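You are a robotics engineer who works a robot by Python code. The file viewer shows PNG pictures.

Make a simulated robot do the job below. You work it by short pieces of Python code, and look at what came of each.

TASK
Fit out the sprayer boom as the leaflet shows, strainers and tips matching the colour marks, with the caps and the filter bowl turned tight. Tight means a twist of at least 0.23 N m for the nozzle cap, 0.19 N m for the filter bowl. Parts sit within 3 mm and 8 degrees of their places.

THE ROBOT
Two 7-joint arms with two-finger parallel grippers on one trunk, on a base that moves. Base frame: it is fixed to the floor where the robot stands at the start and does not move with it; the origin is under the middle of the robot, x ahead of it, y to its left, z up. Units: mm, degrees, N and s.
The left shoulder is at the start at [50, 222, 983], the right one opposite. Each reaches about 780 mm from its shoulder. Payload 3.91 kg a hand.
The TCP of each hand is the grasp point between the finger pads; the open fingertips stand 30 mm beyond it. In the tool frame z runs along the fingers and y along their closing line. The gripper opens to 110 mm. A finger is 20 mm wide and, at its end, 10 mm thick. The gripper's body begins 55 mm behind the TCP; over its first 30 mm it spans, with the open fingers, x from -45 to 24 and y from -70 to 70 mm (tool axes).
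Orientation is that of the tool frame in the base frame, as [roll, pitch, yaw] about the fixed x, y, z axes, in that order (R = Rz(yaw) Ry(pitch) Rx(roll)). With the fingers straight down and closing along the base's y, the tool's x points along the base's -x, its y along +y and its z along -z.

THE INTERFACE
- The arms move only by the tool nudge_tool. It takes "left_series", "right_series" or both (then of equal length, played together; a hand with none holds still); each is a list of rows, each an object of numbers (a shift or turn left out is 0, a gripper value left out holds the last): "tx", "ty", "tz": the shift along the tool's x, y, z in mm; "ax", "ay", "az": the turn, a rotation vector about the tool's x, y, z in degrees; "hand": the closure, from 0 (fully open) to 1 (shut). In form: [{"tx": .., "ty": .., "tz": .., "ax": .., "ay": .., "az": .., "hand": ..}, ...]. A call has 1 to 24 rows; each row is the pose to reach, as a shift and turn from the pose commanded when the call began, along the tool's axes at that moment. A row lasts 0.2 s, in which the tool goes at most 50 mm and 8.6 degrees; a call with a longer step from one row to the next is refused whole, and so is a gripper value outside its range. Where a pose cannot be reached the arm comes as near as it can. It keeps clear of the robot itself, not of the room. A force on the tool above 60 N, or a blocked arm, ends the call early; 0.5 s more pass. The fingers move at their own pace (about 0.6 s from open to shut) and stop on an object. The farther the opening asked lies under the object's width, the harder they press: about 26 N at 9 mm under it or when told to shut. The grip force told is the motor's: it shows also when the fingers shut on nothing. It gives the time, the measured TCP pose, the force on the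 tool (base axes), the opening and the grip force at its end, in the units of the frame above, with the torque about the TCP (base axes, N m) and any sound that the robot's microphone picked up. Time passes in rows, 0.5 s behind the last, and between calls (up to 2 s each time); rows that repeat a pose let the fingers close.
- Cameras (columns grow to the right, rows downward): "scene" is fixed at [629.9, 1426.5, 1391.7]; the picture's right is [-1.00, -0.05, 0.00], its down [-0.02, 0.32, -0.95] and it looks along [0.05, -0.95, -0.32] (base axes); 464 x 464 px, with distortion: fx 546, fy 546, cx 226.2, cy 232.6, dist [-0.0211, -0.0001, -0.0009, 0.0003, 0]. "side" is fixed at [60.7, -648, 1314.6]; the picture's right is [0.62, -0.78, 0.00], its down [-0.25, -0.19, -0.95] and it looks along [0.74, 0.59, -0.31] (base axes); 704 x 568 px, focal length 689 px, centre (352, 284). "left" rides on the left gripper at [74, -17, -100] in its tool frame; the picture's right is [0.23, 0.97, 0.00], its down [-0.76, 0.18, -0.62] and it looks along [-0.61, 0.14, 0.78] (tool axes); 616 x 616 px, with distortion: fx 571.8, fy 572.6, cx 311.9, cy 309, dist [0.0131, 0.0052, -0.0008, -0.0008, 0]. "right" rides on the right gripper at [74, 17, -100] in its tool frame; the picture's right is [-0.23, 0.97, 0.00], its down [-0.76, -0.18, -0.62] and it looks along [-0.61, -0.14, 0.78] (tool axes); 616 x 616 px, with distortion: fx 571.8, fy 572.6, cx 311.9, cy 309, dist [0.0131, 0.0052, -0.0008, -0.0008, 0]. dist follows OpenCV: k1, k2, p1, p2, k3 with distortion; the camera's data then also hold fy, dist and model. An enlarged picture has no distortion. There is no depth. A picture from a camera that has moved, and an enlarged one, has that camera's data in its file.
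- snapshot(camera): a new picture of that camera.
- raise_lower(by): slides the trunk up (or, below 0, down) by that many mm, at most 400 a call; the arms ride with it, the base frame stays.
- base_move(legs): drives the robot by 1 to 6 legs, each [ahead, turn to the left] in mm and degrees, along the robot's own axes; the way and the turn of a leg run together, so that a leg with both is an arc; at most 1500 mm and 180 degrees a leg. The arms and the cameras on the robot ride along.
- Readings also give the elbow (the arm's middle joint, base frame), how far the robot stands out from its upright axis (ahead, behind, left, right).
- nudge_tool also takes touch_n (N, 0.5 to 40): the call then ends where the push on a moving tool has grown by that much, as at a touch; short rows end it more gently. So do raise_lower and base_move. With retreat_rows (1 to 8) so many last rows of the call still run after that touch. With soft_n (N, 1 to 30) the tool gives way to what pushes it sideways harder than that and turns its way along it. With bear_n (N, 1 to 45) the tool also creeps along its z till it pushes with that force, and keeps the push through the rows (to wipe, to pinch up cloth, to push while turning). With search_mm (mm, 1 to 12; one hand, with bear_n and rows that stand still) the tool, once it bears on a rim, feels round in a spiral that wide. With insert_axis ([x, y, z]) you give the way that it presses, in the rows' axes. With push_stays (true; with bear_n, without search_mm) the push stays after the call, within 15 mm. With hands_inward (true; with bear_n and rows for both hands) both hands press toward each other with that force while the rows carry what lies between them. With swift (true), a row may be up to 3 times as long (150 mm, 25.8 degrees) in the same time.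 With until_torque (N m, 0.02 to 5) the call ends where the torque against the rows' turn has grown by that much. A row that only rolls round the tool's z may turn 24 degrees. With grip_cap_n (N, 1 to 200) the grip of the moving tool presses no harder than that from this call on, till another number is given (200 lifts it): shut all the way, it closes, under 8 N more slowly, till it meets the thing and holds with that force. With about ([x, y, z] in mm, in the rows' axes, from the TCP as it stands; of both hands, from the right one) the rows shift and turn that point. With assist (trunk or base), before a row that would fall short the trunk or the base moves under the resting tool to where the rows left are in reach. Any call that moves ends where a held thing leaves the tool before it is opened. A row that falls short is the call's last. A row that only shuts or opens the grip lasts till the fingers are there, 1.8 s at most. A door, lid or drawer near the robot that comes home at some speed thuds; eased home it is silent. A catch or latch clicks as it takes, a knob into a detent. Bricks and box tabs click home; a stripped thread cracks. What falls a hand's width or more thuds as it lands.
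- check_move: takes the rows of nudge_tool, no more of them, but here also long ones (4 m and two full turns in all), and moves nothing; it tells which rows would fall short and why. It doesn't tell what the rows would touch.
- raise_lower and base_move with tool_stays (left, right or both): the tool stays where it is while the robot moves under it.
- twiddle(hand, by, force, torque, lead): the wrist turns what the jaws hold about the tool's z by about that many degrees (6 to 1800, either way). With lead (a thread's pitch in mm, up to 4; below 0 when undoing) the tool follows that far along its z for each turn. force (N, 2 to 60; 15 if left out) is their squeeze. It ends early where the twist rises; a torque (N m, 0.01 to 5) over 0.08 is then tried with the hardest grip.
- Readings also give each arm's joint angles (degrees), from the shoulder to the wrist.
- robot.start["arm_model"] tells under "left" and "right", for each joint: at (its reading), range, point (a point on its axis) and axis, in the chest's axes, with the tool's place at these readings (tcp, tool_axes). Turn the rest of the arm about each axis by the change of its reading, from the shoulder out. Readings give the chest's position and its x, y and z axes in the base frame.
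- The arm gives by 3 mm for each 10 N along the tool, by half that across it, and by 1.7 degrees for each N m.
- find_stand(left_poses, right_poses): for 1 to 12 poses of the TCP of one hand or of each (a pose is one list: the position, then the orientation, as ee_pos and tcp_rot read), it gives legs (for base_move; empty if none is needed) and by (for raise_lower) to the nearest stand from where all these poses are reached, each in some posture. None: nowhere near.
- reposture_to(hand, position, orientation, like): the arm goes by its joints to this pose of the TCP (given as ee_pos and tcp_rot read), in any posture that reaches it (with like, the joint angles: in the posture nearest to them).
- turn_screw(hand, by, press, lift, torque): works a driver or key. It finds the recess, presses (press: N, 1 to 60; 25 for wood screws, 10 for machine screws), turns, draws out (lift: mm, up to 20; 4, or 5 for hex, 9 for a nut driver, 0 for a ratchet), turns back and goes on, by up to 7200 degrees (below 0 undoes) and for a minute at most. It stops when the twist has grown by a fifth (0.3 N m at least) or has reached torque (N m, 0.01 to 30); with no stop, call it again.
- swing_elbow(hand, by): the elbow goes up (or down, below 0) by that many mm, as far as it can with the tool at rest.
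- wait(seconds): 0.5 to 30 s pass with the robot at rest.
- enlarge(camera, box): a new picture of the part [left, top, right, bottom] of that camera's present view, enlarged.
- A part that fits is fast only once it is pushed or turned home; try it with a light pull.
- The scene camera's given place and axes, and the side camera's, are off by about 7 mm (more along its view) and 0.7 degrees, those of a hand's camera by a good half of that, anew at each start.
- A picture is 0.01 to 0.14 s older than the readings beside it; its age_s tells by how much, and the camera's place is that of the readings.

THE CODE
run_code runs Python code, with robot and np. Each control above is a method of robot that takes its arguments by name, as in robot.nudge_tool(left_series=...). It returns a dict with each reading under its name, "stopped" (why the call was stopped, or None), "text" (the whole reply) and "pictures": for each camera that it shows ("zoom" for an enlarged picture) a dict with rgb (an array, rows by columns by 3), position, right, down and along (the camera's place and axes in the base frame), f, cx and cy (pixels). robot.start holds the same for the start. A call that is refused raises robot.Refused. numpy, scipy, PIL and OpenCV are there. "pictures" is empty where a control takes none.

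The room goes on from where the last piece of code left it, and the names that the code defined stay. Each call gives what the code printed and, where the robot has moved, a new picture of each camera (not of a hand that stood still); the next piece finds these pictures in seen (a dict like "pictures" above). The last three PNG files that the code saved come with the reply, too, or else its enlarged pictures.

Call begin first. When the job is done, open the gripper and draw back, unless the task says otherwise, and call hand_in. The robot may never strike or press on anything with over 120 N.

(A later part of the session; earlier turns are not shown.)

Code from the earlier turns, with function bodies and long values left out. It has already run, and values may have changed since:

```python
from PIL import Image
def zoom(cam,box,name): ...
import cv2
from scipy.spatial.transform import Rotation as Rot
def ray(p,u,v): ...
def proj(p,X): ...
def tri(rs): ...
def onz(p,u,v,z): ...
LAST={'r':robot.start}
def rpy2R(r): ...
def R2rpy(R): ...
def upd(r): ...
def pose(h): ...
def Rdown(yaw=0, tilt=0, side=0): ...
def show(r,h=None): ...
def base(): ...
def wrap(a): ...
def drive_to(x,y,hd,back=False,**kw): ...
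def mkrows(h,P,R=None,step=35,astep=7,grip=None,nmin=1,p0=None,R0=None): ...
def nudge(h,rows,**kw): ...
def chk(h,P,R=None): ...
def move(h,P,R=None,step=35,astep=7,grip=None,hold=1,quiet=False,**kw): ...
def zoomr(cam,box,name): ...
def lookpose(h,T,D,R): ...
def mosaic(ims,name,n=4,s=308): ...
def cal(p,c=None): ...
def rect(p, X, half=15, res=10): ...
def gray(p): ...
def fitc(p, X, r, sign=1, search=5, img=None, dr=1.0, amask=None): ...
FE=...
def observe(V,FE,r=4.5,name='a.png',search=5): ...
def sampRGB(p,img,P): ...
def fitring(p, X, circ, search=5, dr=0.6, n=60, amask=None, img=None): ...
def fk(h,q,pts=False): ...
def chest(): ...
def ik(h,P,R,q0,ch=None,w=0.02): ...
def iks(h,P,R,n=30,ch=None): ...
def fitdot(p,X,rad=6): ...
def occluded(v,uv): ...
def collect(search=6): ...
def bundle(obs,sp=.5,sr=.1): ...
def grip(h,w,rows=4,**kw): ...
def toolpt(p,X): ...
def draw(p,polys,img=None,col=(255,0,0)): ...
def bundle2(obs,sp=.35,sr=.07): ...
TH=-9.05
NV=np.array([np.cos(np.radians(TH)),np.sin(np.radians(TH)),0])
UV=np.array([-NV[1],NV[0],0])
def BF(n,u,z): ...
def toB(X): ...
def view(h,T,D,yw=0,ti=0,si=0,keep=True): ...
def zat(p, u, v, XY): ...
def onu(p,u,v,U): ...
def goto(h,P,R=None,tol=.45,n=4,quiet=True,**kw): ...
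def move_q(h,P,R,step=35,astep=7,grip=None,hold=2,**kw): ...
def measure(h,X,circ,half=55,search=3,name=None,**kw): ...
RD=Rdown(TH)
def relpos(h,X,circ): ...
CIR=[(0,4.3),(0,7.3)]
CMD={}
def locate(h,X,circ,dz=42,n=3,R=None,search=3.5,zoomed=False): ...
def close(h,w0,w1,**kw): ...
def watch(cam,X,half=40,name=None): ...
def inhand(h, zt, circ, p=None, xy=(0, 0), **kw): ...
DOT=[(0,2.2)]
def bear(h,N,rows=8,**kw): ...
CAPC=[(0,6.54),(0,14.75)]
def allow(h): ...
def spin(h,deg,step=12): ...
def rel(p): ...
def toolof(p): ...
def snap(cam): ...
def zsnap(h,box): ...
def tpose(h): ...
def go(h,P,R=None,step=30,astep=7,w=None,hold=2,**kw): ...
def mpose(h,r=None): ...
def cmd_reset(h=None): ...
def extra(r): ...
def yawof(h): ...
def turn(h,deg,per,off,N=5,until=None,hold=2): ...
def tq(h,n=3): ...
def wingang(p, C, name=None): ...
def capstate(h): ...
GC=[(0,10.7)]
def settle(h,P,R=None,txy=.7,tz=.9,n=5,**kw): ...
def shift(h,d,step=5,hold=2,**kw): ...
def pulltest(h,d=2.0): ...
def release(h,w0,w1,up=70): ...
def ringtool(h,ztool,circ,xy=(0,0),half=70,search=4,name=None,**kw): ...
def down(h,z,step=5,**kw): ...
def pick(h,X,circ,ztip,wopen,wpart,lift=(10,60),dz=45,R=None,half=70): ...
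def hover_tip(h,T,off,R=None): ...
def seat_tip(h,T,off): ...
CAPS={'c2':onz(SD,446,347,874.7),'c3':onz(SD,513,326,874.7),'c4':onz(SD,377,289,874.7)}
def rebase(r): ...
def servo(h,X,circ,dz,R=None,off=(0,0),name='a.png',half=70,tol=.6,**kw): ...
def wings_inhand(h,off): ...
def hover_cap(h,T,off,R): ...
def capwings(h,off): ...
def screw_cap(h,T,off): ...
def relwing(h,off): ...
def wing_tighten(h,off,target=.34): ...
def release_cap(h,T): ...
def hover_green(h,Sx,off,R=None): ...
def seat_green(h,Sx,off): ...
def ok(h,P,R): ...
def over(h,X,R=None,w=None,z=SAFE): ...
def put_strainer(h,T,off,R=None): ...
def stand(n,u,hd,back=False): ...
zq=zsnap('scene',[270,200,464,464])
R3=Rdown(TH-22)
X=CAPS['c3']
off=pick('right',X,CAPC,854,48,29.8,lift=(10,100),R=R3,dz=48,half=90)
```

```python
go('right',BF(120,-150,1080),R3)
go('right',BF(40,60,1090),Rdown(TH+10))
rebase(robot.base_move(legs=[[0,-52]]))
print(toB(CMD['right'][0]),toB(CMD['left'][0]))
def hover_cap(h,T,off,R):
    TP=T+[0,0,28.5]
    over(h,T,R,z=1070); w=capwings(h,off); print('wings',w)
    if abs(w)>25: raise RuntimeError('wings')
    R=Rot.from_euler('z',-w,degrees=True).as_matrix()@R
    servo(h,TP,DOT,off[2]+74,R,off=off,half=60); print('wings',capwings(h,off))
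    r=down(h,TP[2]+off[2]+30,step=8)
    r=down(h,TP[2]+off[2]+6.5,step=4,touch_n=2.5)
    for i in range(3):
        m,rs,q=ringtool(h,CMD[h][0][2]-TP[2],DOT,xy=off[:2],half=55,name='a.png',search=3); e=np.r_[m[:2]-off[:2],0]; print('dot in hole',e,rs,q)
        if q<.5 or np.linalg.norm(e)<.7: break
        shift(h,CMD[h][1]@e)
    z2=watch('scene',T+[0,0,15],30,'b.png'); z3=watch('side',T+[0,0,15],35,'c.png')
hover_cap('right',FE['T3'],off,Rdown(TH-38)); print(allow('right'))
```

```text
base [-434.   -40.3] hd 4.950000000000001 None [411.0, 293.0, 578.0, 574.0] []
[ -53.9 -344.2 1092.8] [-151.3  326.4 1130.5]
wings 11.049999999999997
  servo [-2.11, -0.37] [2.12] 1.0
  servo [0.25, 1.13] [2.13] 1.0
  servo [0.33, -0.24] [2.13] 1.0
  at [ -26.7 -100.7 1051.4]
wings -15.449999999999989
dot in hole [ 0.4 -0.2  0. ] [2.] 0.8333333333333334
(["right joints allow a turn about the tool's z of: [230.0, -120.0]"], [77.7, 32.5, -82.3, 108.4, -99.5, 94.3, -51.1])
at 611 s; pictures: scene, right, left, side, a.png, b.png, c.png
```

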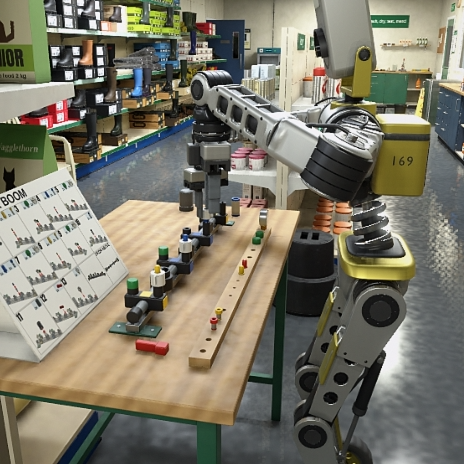

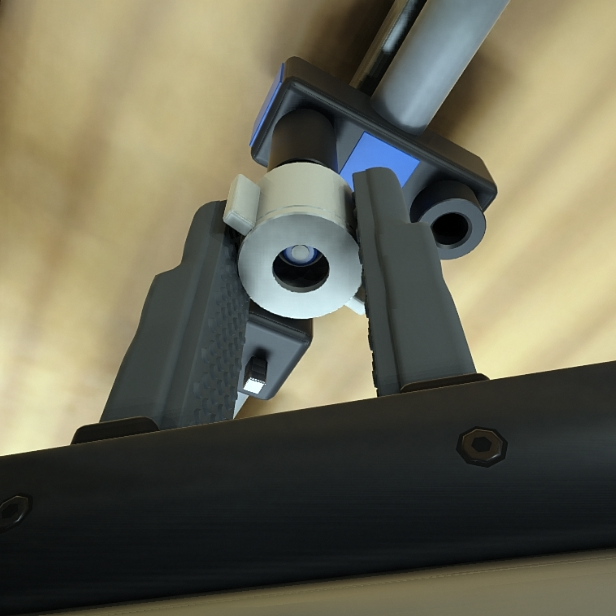

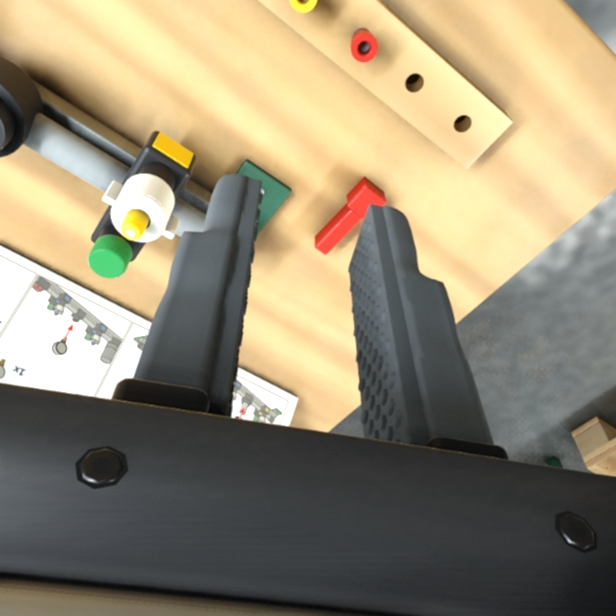

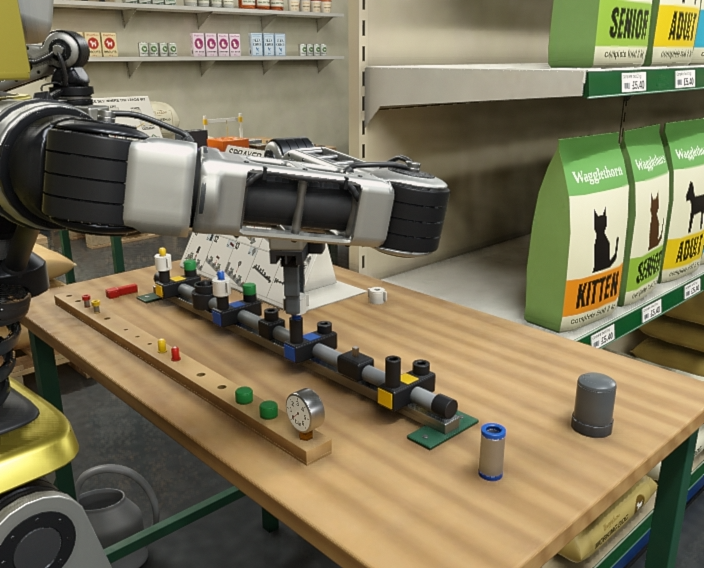

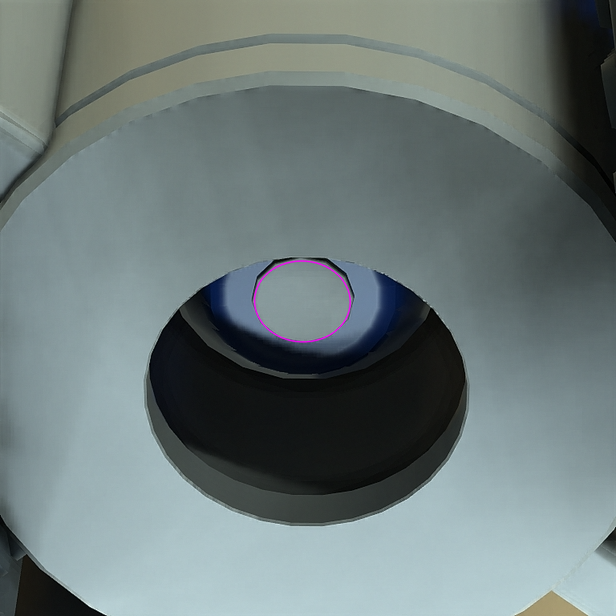

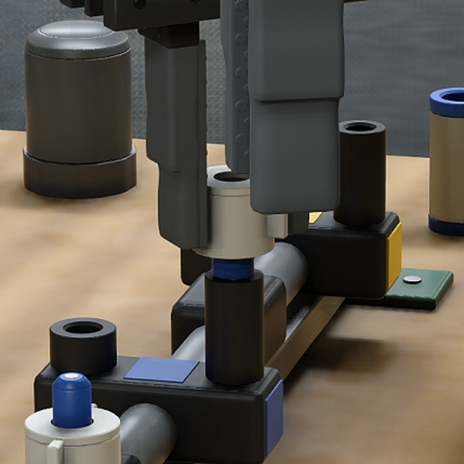

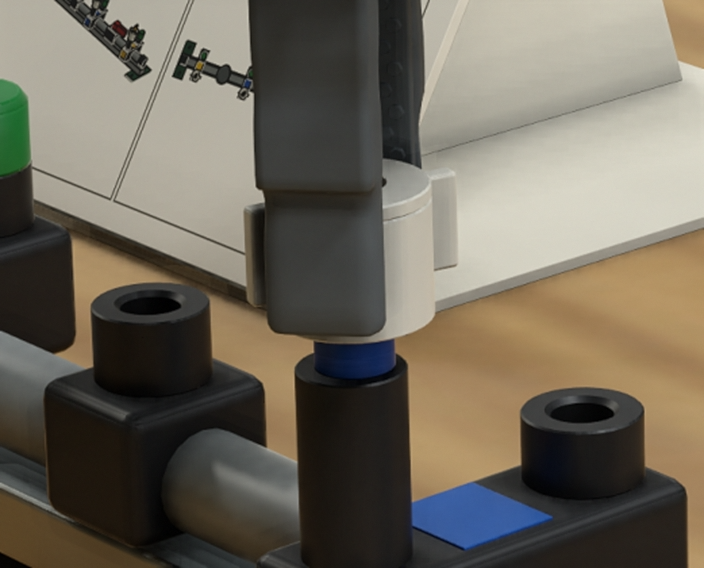

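```python
z=zsnap('right',[200,160,400,360]); 
m,rs,q=inhand('right',off[2],CAPC,z,xy=off[:2]); Cc=toolpt(z,m)[0]
im=rect(cal(z),Cc-[0,0,2.5],26,12).copy()
for a in (-20,-15,-10,-5,0):
    d=np.array([np.cos(np.radians(TH+a)),np.sin(np.radians(TH+a))])
    for s in (1,-1):
        p1=(312-s*d[1]*12*21.5,312-s*d[0]*12*21.5);p2=(312-s*d[1]*12*25,312-s*d[0]*12*25)
        cv2.line(im,tuple(int(x) for x in p1),tuple(int(x) for x in p2),(255,0,0) if a else (0,255,0),1,cv2.LINE_AA)
Image.fromarray(im).save('a.png'); print(wingang(z,Cc),yawof('right')-TH)
```

```text
-14.949999999999989 -49.150000000000006
at 611 s; pictures: a.png
```

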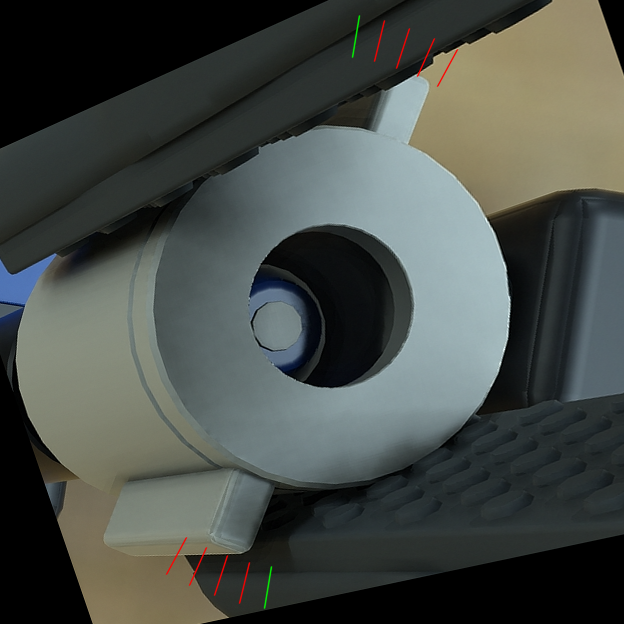

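```python
turn('right',-12.2,4,off,N=None)
m,rs,q=ringtool('right',CMD['right'][0][2]-968.5,DOT,xy=off[:2],half=55,search=3); e=np.r_[m[:2]-off[:2],0]; print('dot',e,q)
if np.linalg.norm(e)>.7: shift('right',CMD['right'][1]@e)
def screw_cap2(h,T,off,target=.34):
    r=down(h,T[2]+10+off[2],step=2,touch_n=4); z=CMD[h][0][2]-off[2]; print('cap top at',z,r[h+'_wrist_force'])
    if z>957.5: raise RuntimeError('cap stuck high')
    r=bear(h,5,4); y0=yawof(h)
    r=turn(h,65,6,off,until=.2)
    if r['stopped']: raise RuntimeError('early torque')
    r=turn(h,20,2.5,off,N=4,until=.4)
    for i in range(20):
        r=turn(h,1.5,.75,off,N=3,until=.42)
        if r['stopped'] or (r[h+'_torque'][2]>target and wrap(y0-yawof(h))>92): break
    print('hand turned',wrap(y0-yawof(h)),'torque',tq(h,3))
screw_cap2('right',FE['T3'],off)
z=zsnap('right',[200,130,420,350]); Image.fromarray(z['rgb']).save('a.png')
```

```text
turned -12.0 z 983.9 F [-0.8, 0.2, -0.6] T [0.01, 0.01, -0.03] w 28.6 j7 -63.1 None []
dot [ 1.  -2.3  0. ] 0.48333333333333334
STOP stopped in row 7 (right hand): the force on the tool changed by as much as was asked; the commanded pose now lies on the row's line, as far along as the tool got []
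cap top at 965.8188276486878 [-0.2, 0.5, 0.1]
Traceback (most recent call last):
  File "code88", line 15, in <module>
    screw_cap2('right',FE['T3'],off)
    ~~~~~~~~~~^^^^^^^^^^^^^^^^^^^^^^
  File "code88", line 6, in screw_cap2
    if z>957.5: raise RuntimeError('cap stuck high')
                ^^^^^^^^^^^^^^^^^^^^^^^^^^^^^^^^^^^^
RuntimeError: cap stuck high
at 615 s; pictures: scene, right, side, 1295_zoom.png
```

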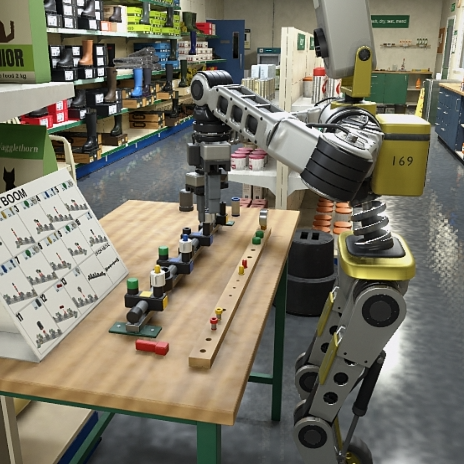

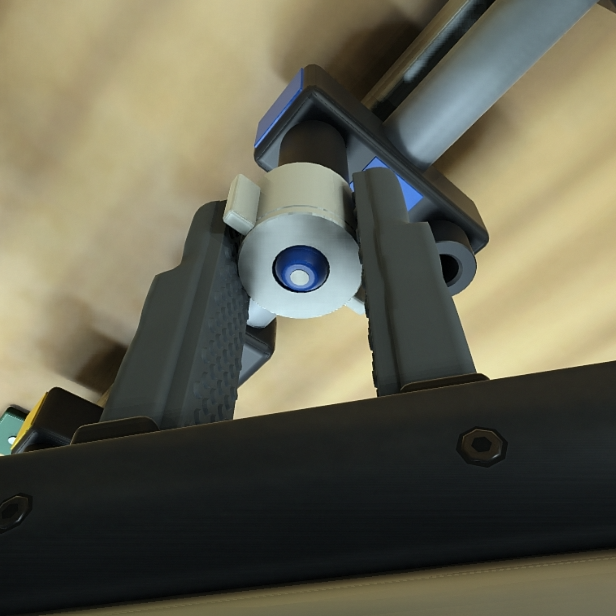

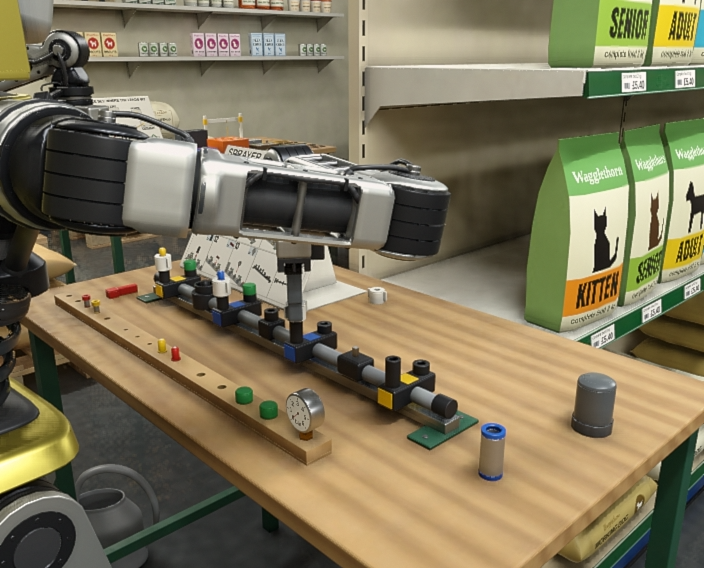

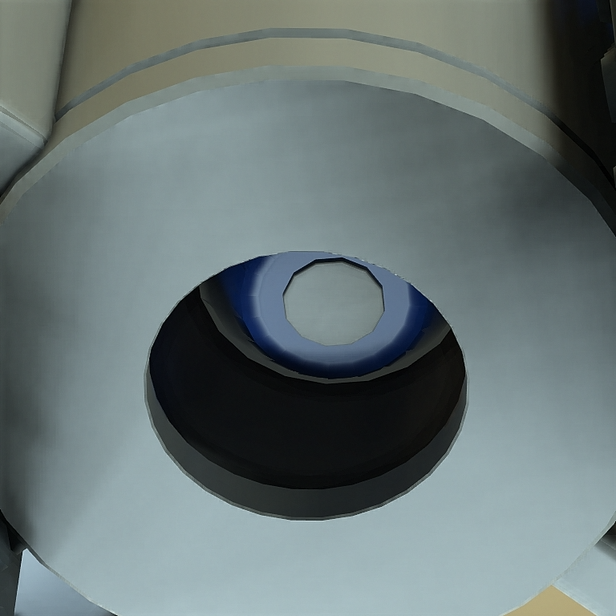

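```python
z3=watch('side',FE['T3']+[0,0,15],35,'b.png')
R=CMD['right'][1]
shift('right',R@np.array([-.5,1.5,0])+[0,0,4],step=2)
shift('right',R@np.array([-.7,2.0,0])+[0,0,4.5],step=2)
m,rs,q=ringtool('right',CMD['right'][0][2]-968.5,DOT,xy=off[:2],half=55,search=3,name='a.png'); e=np.r_[m[:2]-off[:2],0]; print('dot',e,q,rs,CMD['right'][0][2])
z3=watch('side',FE['T3']+[0,0,15],35,'c.png')
```

```text
dot [ 1.  -2.1  0. ] 0.8333333333333334 [2.2] 983.5625033321891
at 617 s; pictures: scene, right, side, b.png, a.png, c.png
```

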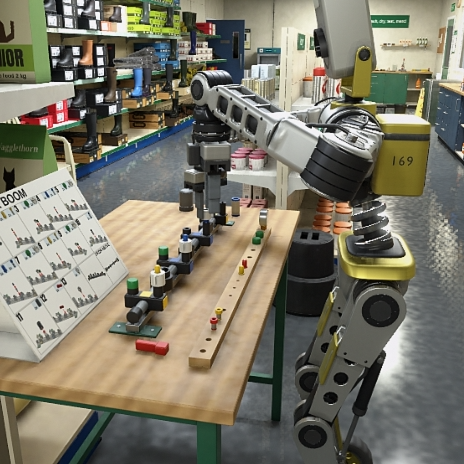

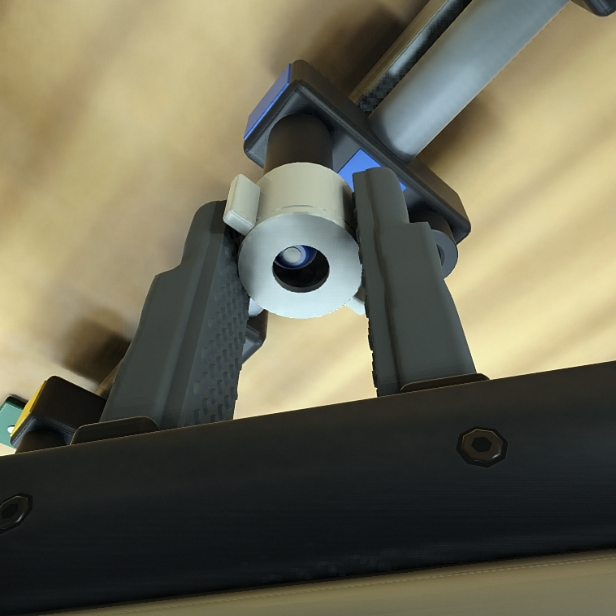

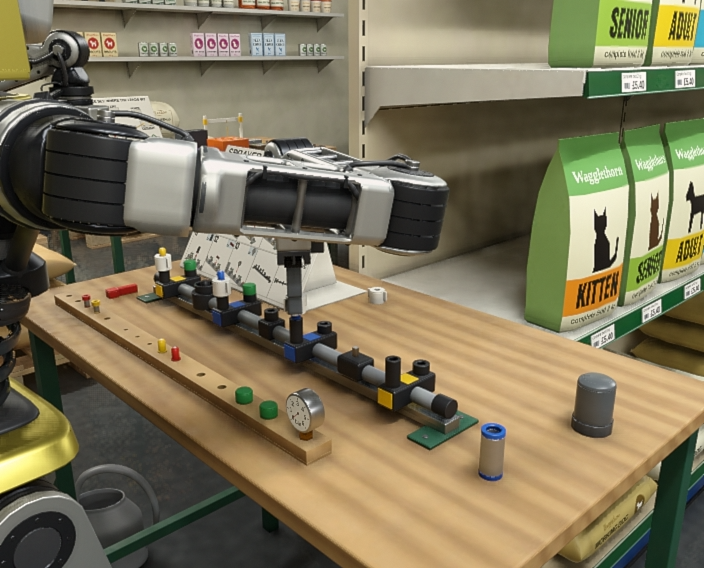

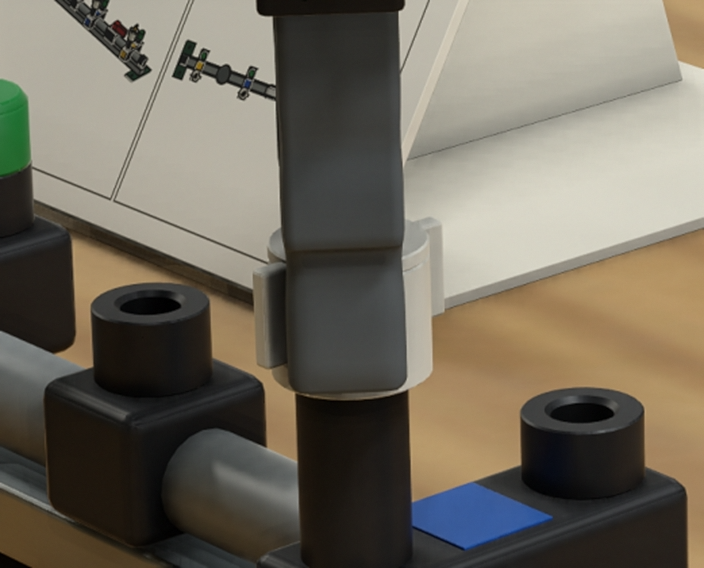

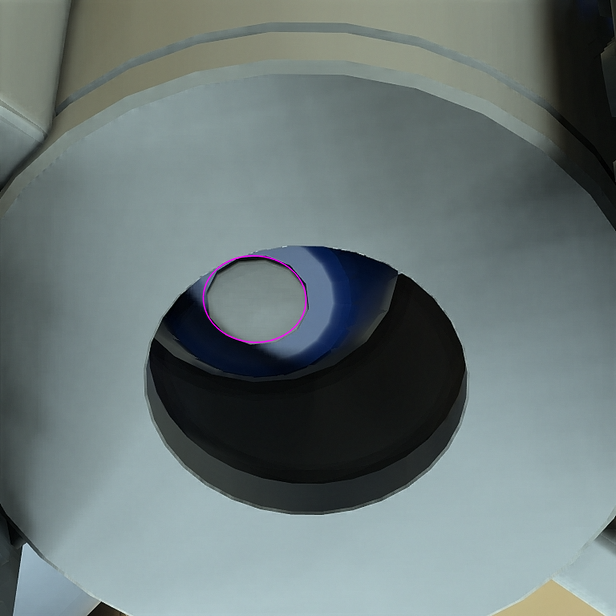

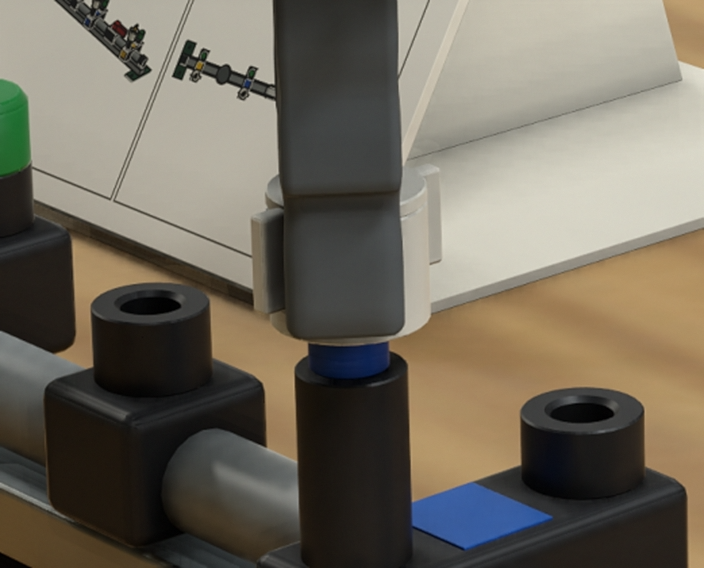

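```python
def post_offset(h,T,off,name='a.png'):
    zt_=CMD[h][0][2]-T[2]
    p0=snap(h); uv=proj(cal(p0),toolpt(p0,[off[0],off[1],zt_+15]))[0]
    p=zsnap(h,[uv[0]-60,uv[1]-60,uv[0]+60,uv[1]+60]); th=np.linspace(0,2*np.pi,60)
    c=lambda z_,r_:toolpt(p,np.array([off[0],off[1],z_])+r_*np.stack([np.cos(th),np.sin(th),0*th],1))
    im=np.clip(p['rgb']*2.,0,255).astype(np.uint8)
    Image.fromarray(draw(p,[c(zt_,10.3),c(zt_+39,10.3),c(off[2]+25.5,14.7)],im,(255,0,255))).save(name)
    return p
p=post_offset('right',FE['T3'],off)
z2=watch('scene',FE['T3']+[0,0,15],26,'b.png')
```

```text
at 617 s; pictures: a.png, b.png
```

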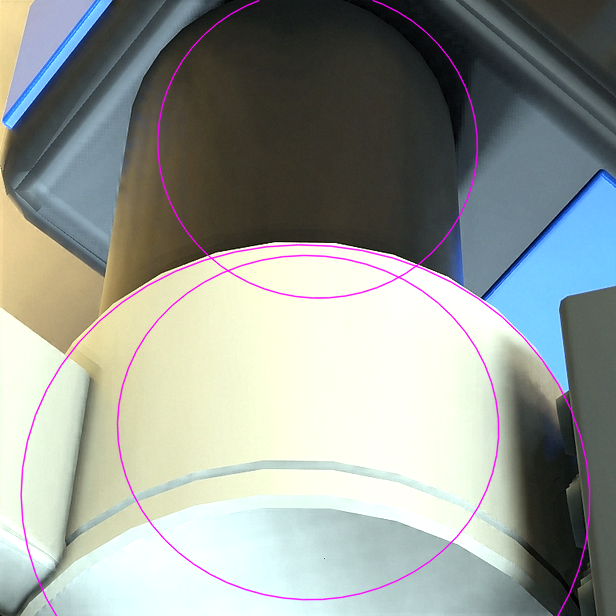

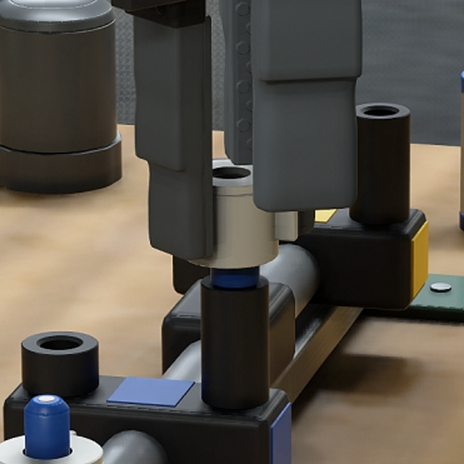

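```python
shift('right',CMD['right'][1]@np.array([0,-1.55,0]))
p=post_offset('right',FE['T3'],off,'b.png')
screw_cap2('right',FE['T3'],off)
z=zsnap('right',[200,130,420,350]); Image.fromarray(z['rgb']).save('a.png')
```

```text
STOP stopped in row 13 (right hand): the force on the tool changed by as much as was asked; the commanded pose now lies on the row's line, as far along as the tool got []
cap top at 954.7900731577121 [0.0, 0.0, 0.9]
bear 5 moved [0. 0. 0.] z 964.4 F [-0.2, -0.7, 5.2] [-0.29, -0.9, 4.79] T [-0.02, 0.02, 0.02] w 28.6 None []
turned 64.5 z 962.8 F [-0.7, -1.0, 4.4] T [-0.01, 0.04, 0.11] w 28.6 j7 0.1 None []
turned 19.9 z 962.4 F [0.6, -1.1, 5.7] T [-0.05, 0.07, 0.19] w 28.6 j7 19.7 None []
turned 1.1 z 962.9 F [1.2, -0.4, 2.4] T [0.0, 0.02, 0.22] w 28.6 j7 20.9 None []
turned 1.7 z 963.4 F [0.2, 0.3, 2.8] T [-0.04, 0.04, 0.24] w 28.6 j7 22.6 None []
turned 1.5 z 962.5 F [1.0, 0.0, 1.9] T [-0.22, -0.04, 0.24] w 28.6 j7 24.1 None []
turned 1.3 z 962.9 F [0.2, -1.2, 2.5] T [0.01, 0.01, 0.29] w 28.6 j7 25.3 None []
turned 1.4 z 961.9 F [1.1, -0.8, 2.6] T [0.02, 0.01, 0.5] w 28.7 j7 26.5 None []
turned 1.5 z 963.3 F [1.1, -0.7, 3.0] T [-0.03, -0.05, 0.37] w 28.7 j7 28.1 None []
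hand turned 92.89999999999998 torque [0.4, 0.38, 0.39]
at 635 s; pictures: scene, right, side, b.png, a.png
```

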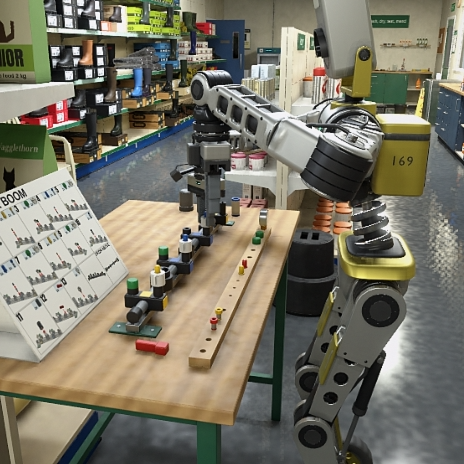

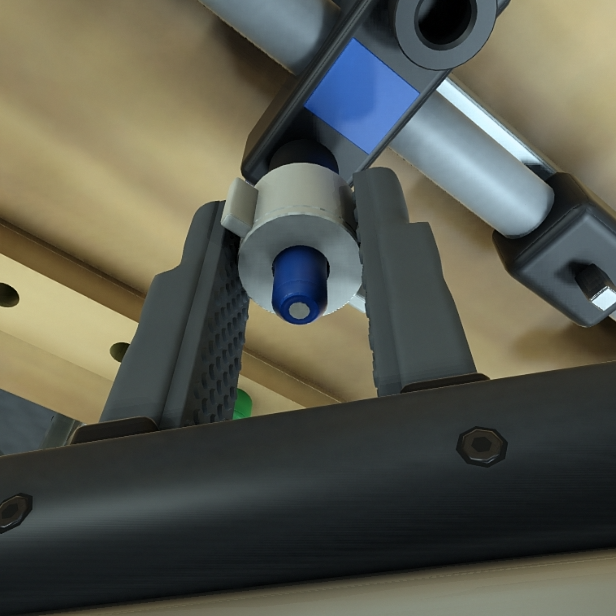

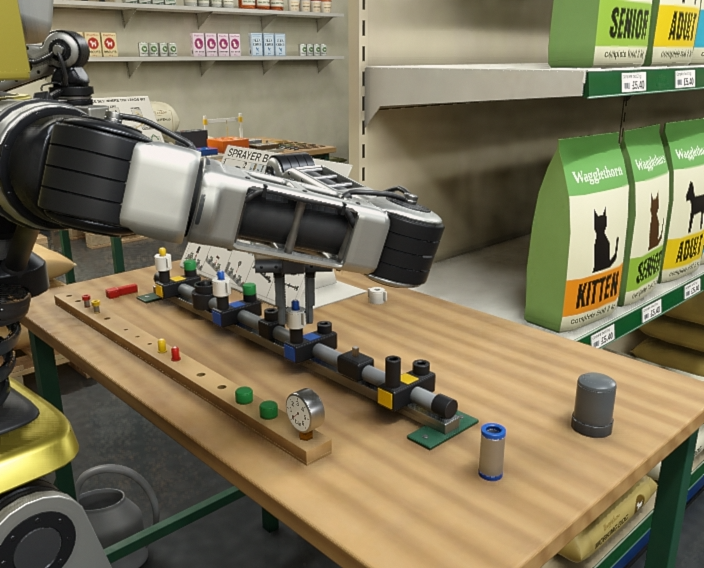

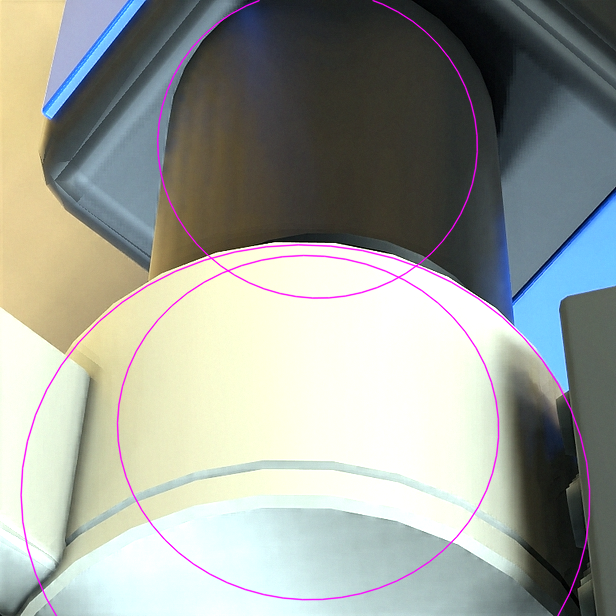

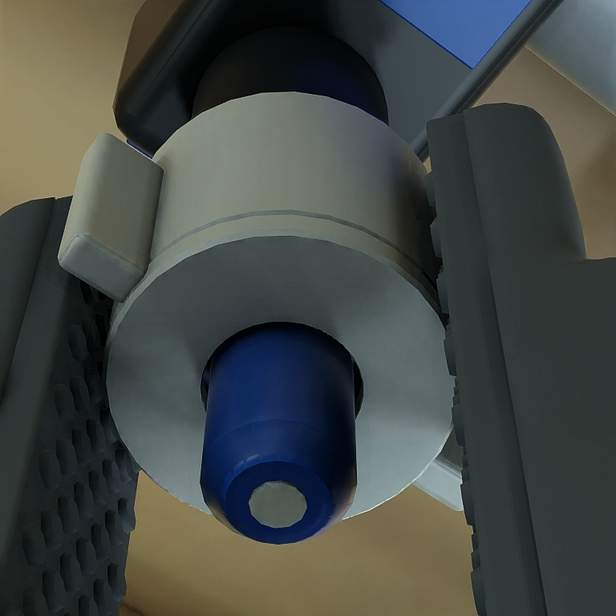

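```python
print(toB(LAST['r']['right_elbow']))
release_cap('right',FE['T3'])
go('right',CMD['right'][0]+[0,0,50]); go('right',BF(-60,-150,1070),Rdown(TH-60),w=38)
X=BF(-160.3,-150,883.5); over('right',X,w=38); print(toB(LAST['r']['right_elbow']),LAST['r']['right_joint angles'])
```

```text
[-105.9 -374.1 1126.6]
final wings 89.55000000000001 [ -28.3 -100.1  952.3] 0.8333333333333334
[-123.5 -432.9 1196.3] [85.3, 44.3, -74.5, 140.4, -82.8, 100.4, -78.9]
at 644 s; pictures: scene, right, side, b.png, c.png
```

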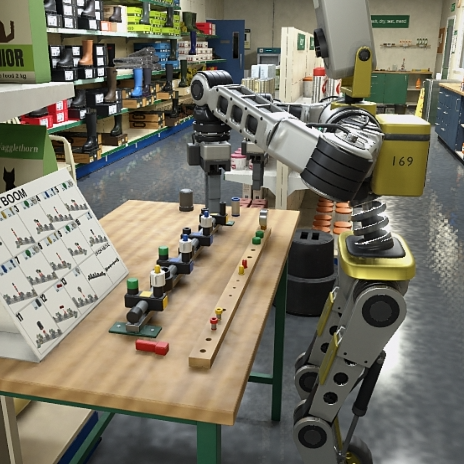

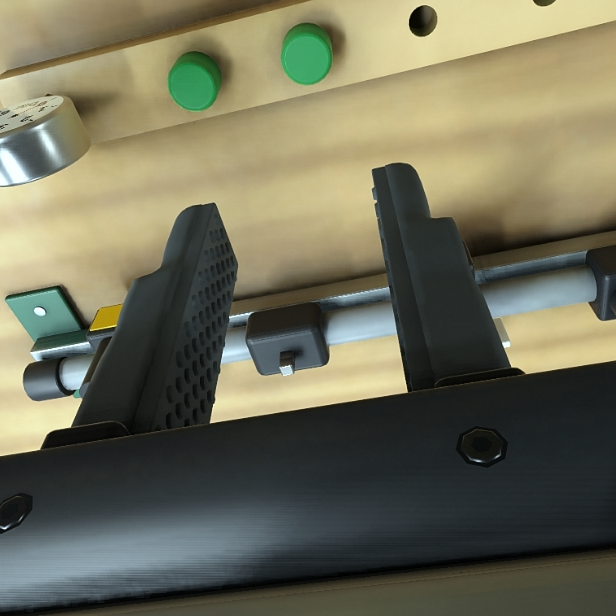

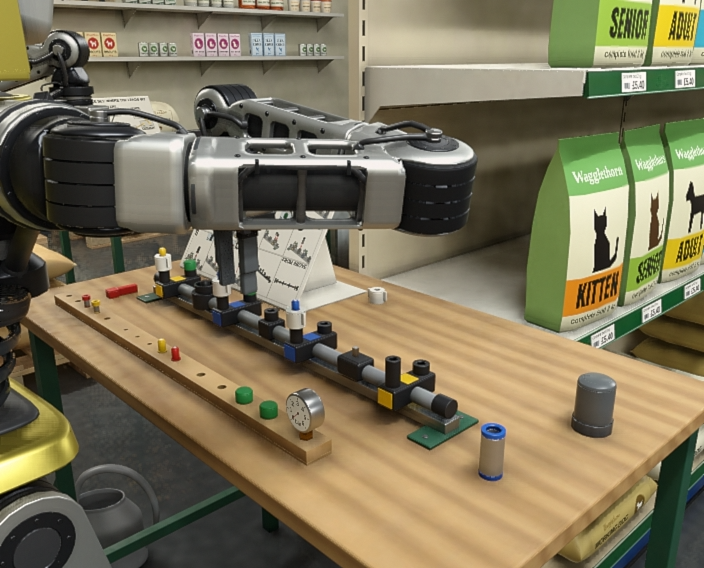

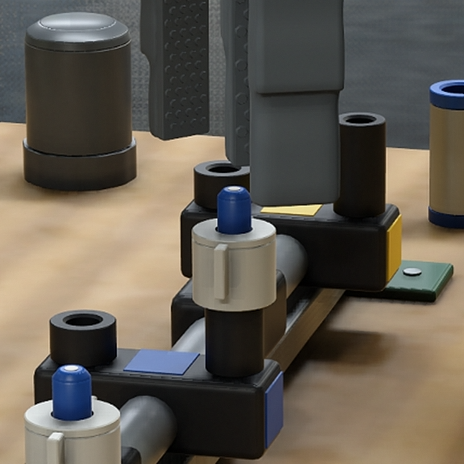

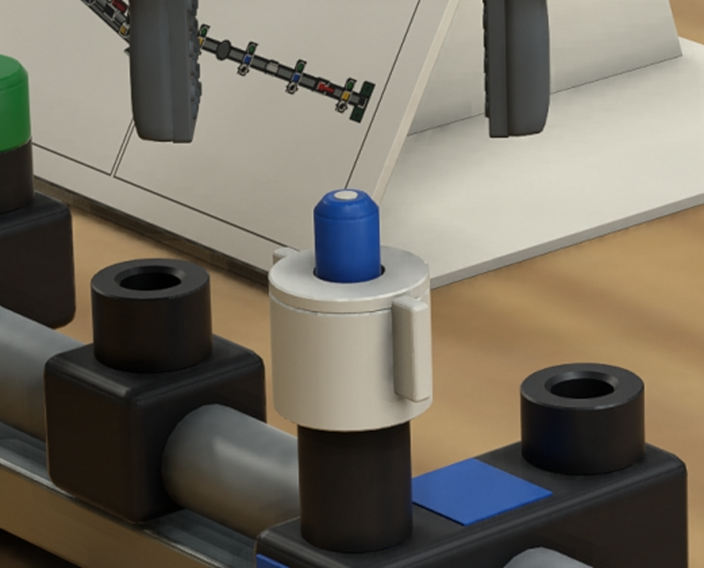

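```python
off=pick('right',X,GC,872.5,38,24,lift=(16,120),dz=48); print(toB(LAST['r']['right_elbow']))
hover_green('right',FE['S3'],off); print(toB(LAST['r']['right_elbow']))
```

```text
servo [-1.63, 0.46] [10.85] 0.68
  servo [-0.81, -0.72] [10.82] 0.65
  servo [-0.6, -0.72] [10.8] 0.58
  servo [-0.44, 0.15] [10.84] 0.62
  at [-157.9 -150.8  933.8]
closed w 22.5 g 25.4 F [0.5, 0.8, 1.5] T [-0.01, -0.01, -0.01] None
pull F [0.1, -0.6, 0.0] 22.5
lift F [0.5, -0.6, 0.1] 22.4 zt 19.0
in hand [-1.1 -0.4 19. ] [10.7] 0.63
[-130.4 -432.1 1171.6]
  servo [-1.24, 0.4] [7.33, 11.81] 0.88
  servo [-0.01, 0.36] [7.32, 11.79] 0.88
  at [  28.9 -100.  1009.3]
[ -95.2 -363.5 1149.1]
at 664 s; pictures: scene, right, side, a.png, b.png, c.png
```

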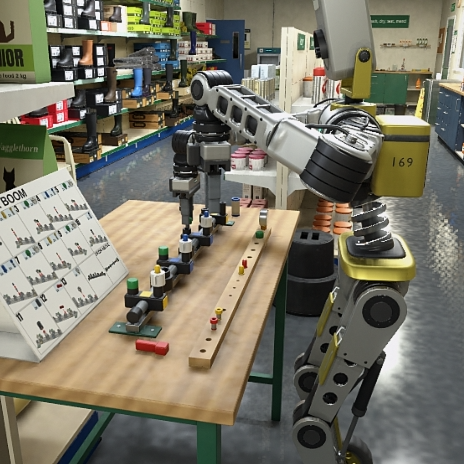

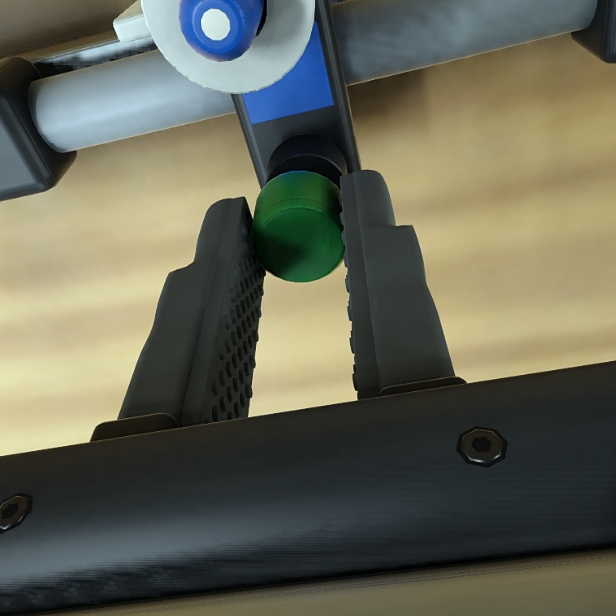

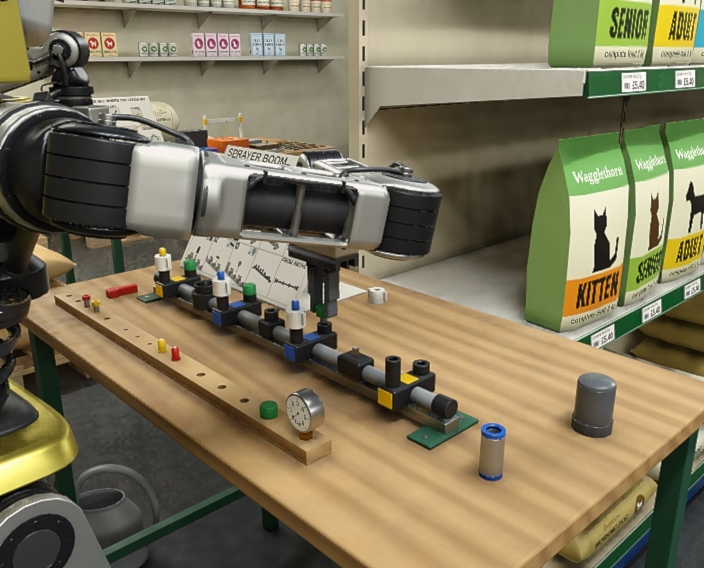

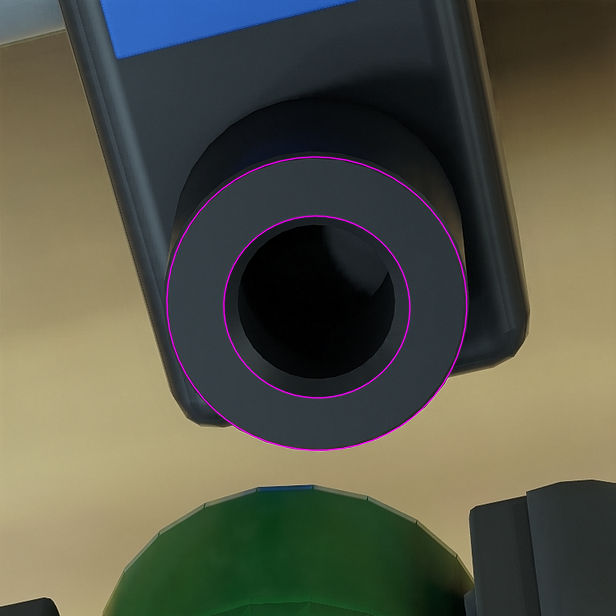

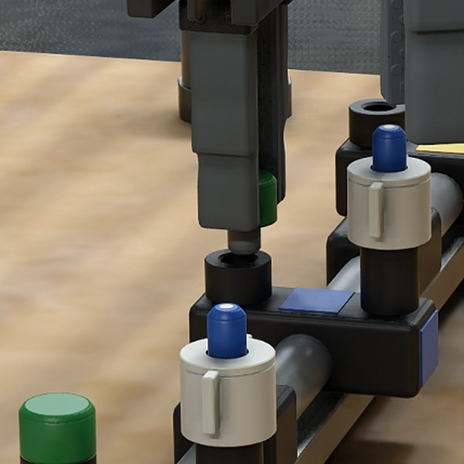

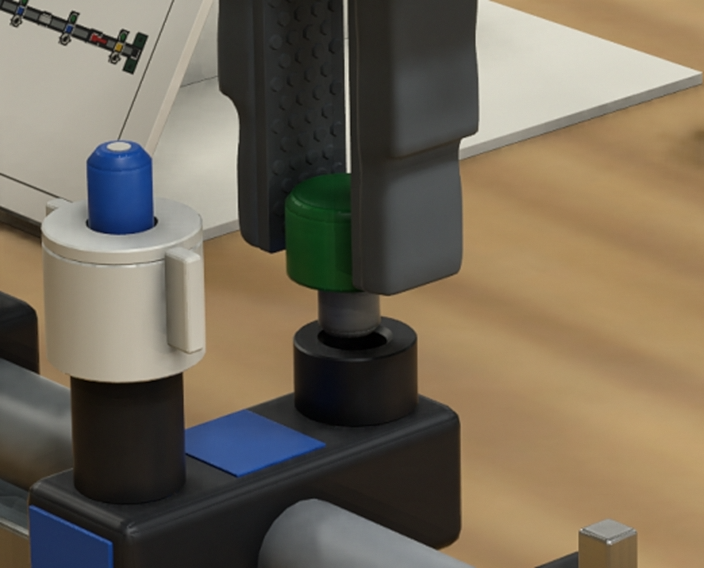

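```python
shift('right',1.9*NV+.7*UV)
watch('scene',FE['S3']+[0,0,10],26,'a.png')
def seat_green(h,Sx,off):
    r=bear(h,8,8); 
    if CMD[h][0][2]-off[2]>Sx[2]+15.2+7.5: raise RuntimeError('on the rim')
    r=bear(h,15,7); print('top z',CMD[h][0][2]-off[2],'expected',Sx[2]+15)
    for i in range(8):
        r=nudge(h,[{'tz':-1.5}]*3); f=r[h+'_wrist_force'][2]
        if f<-2: break
    print('pull Fz',f,'after',1.5*(i+1),'mm, z',mpose(h)[0][2]-off[2],extra(r)); 
    r=bear(h,10,5)
    release(h,20,38,up=75)
    z2=watch('scene',Sx+[0,0,10],30,'b.png'); z3=watch('side',Sx+[0,0,10],35,'c.png')
seat_green('right',FE['S3'],off)
```

```text
bear 8 moved [  0.5   0.2 -10.3] z 953.1 F [-0.2, -1.7, 7.9] [0.1, -0.28, 3.58] T [0.0, 0.0, 0.0] w 22.4 None []
bear 15 moved [ 1.2 -0.9 -4.6] z 948.5 F [0.6, -0.5, 14.5] [-0.19, -1.19, 10.63] T [-0.04, 0.1, 0.0] w 22.4 None ['heard: snap']
top z 929.3480079817917 expected 930.4
pull Fz -5.2 after 10.5 mm, z 929.8164311996709 []
bear 10 moved [-0.1 -0.1 -0.1] z 948.4 F [1.0, -1.3, 10.6] [1.26, -1.35, 9.4] T [-0.06, 0.05, -0.03] w 22.4 None []
at 678 s; pictures: scene, right, side, a.png, b.png, c.png
```

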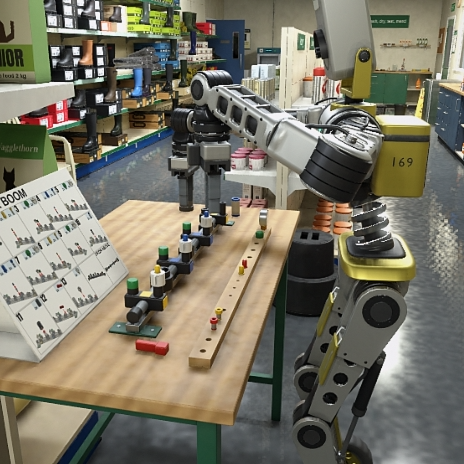

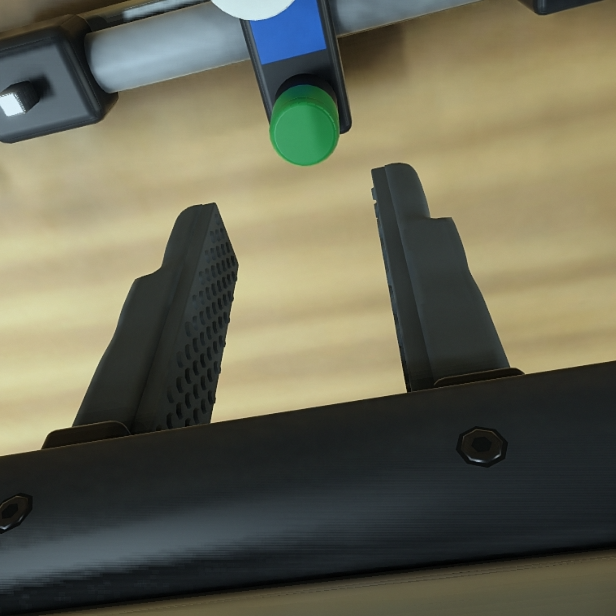

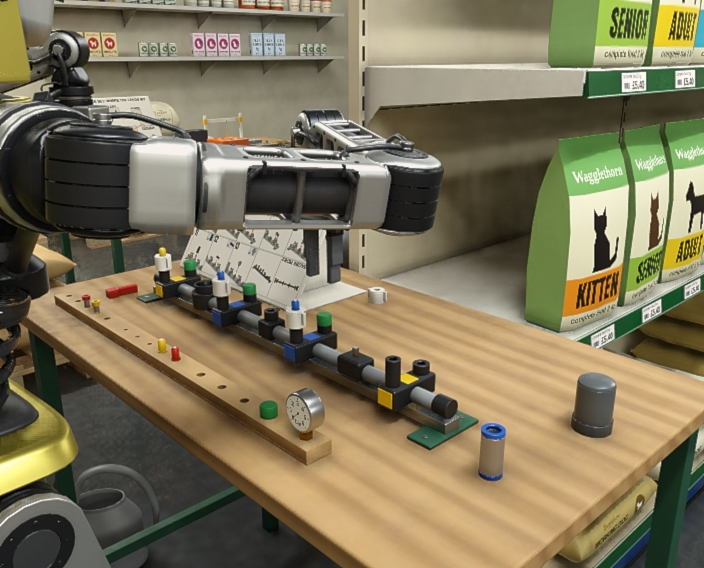

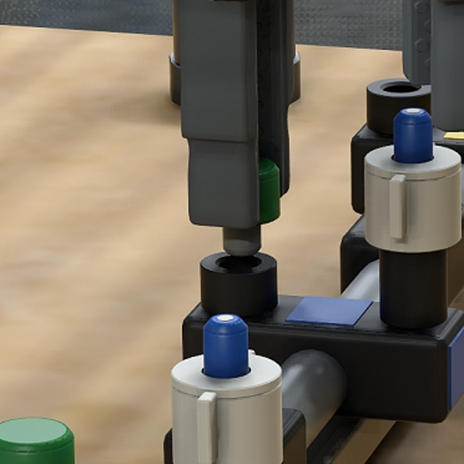

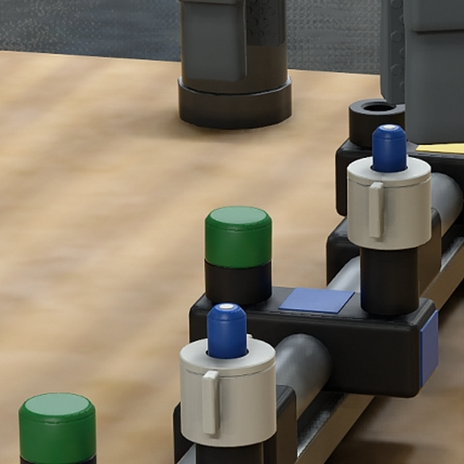

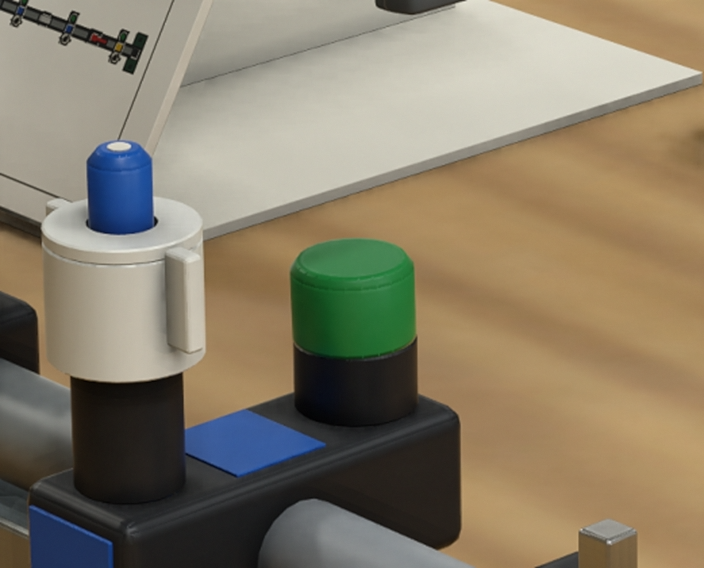

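```python
go('right',BF(-20,-100,1090),RD,w=26)
rebase(robot.base_move(legs=[[0,40]])); print(toB(CMD['right'][0]))
X=BF(-160.5,314.5,891); over('right',X,w=26); print(LAST['r']['right_joint angles'])
off=pick('right',X,CIR,884.5,26,15,lift=(32,90),dz=44)
z2=watch('scene',pose('right')[0]-[0,0,40],39,'c.png')
```

```text
base [-431.6  -40.3] hd 44.55 None [455.0, 293.0, 578.0, 423.0] []
[ -76.3  178.  1089. ]
[89.0, 1.4, -79.9, 75.6, -93.3, 99.8, -61.5]
  servo [-1.72, -1.25] [4.33, 7.26] 0.66
  servo [1.38, -0.53] [4.24, 7.2] 0.61
  servo [-0.71, -0.19] [4.29, 7.27] 0.62
  servo [0.07, -0.36] [4.25, 7.26] 0.62
  at [-160.7  313.4  937.4]
closed w 13.9 g 24.8 F [-0.3, -0.1, -0.2] T [0.0, 0.01, 0.01] None
pull F [0.9, -0.1, 0.5] 13.9
lift F [0.3, 0.4, -0.3] 13.9 zt 23.4
in hand [-1.6 -0.3 23.4] [4.3 7.1] 0.63
at 696 s; pictures: scene, right, left, side, a.png, b.png, c.png
```

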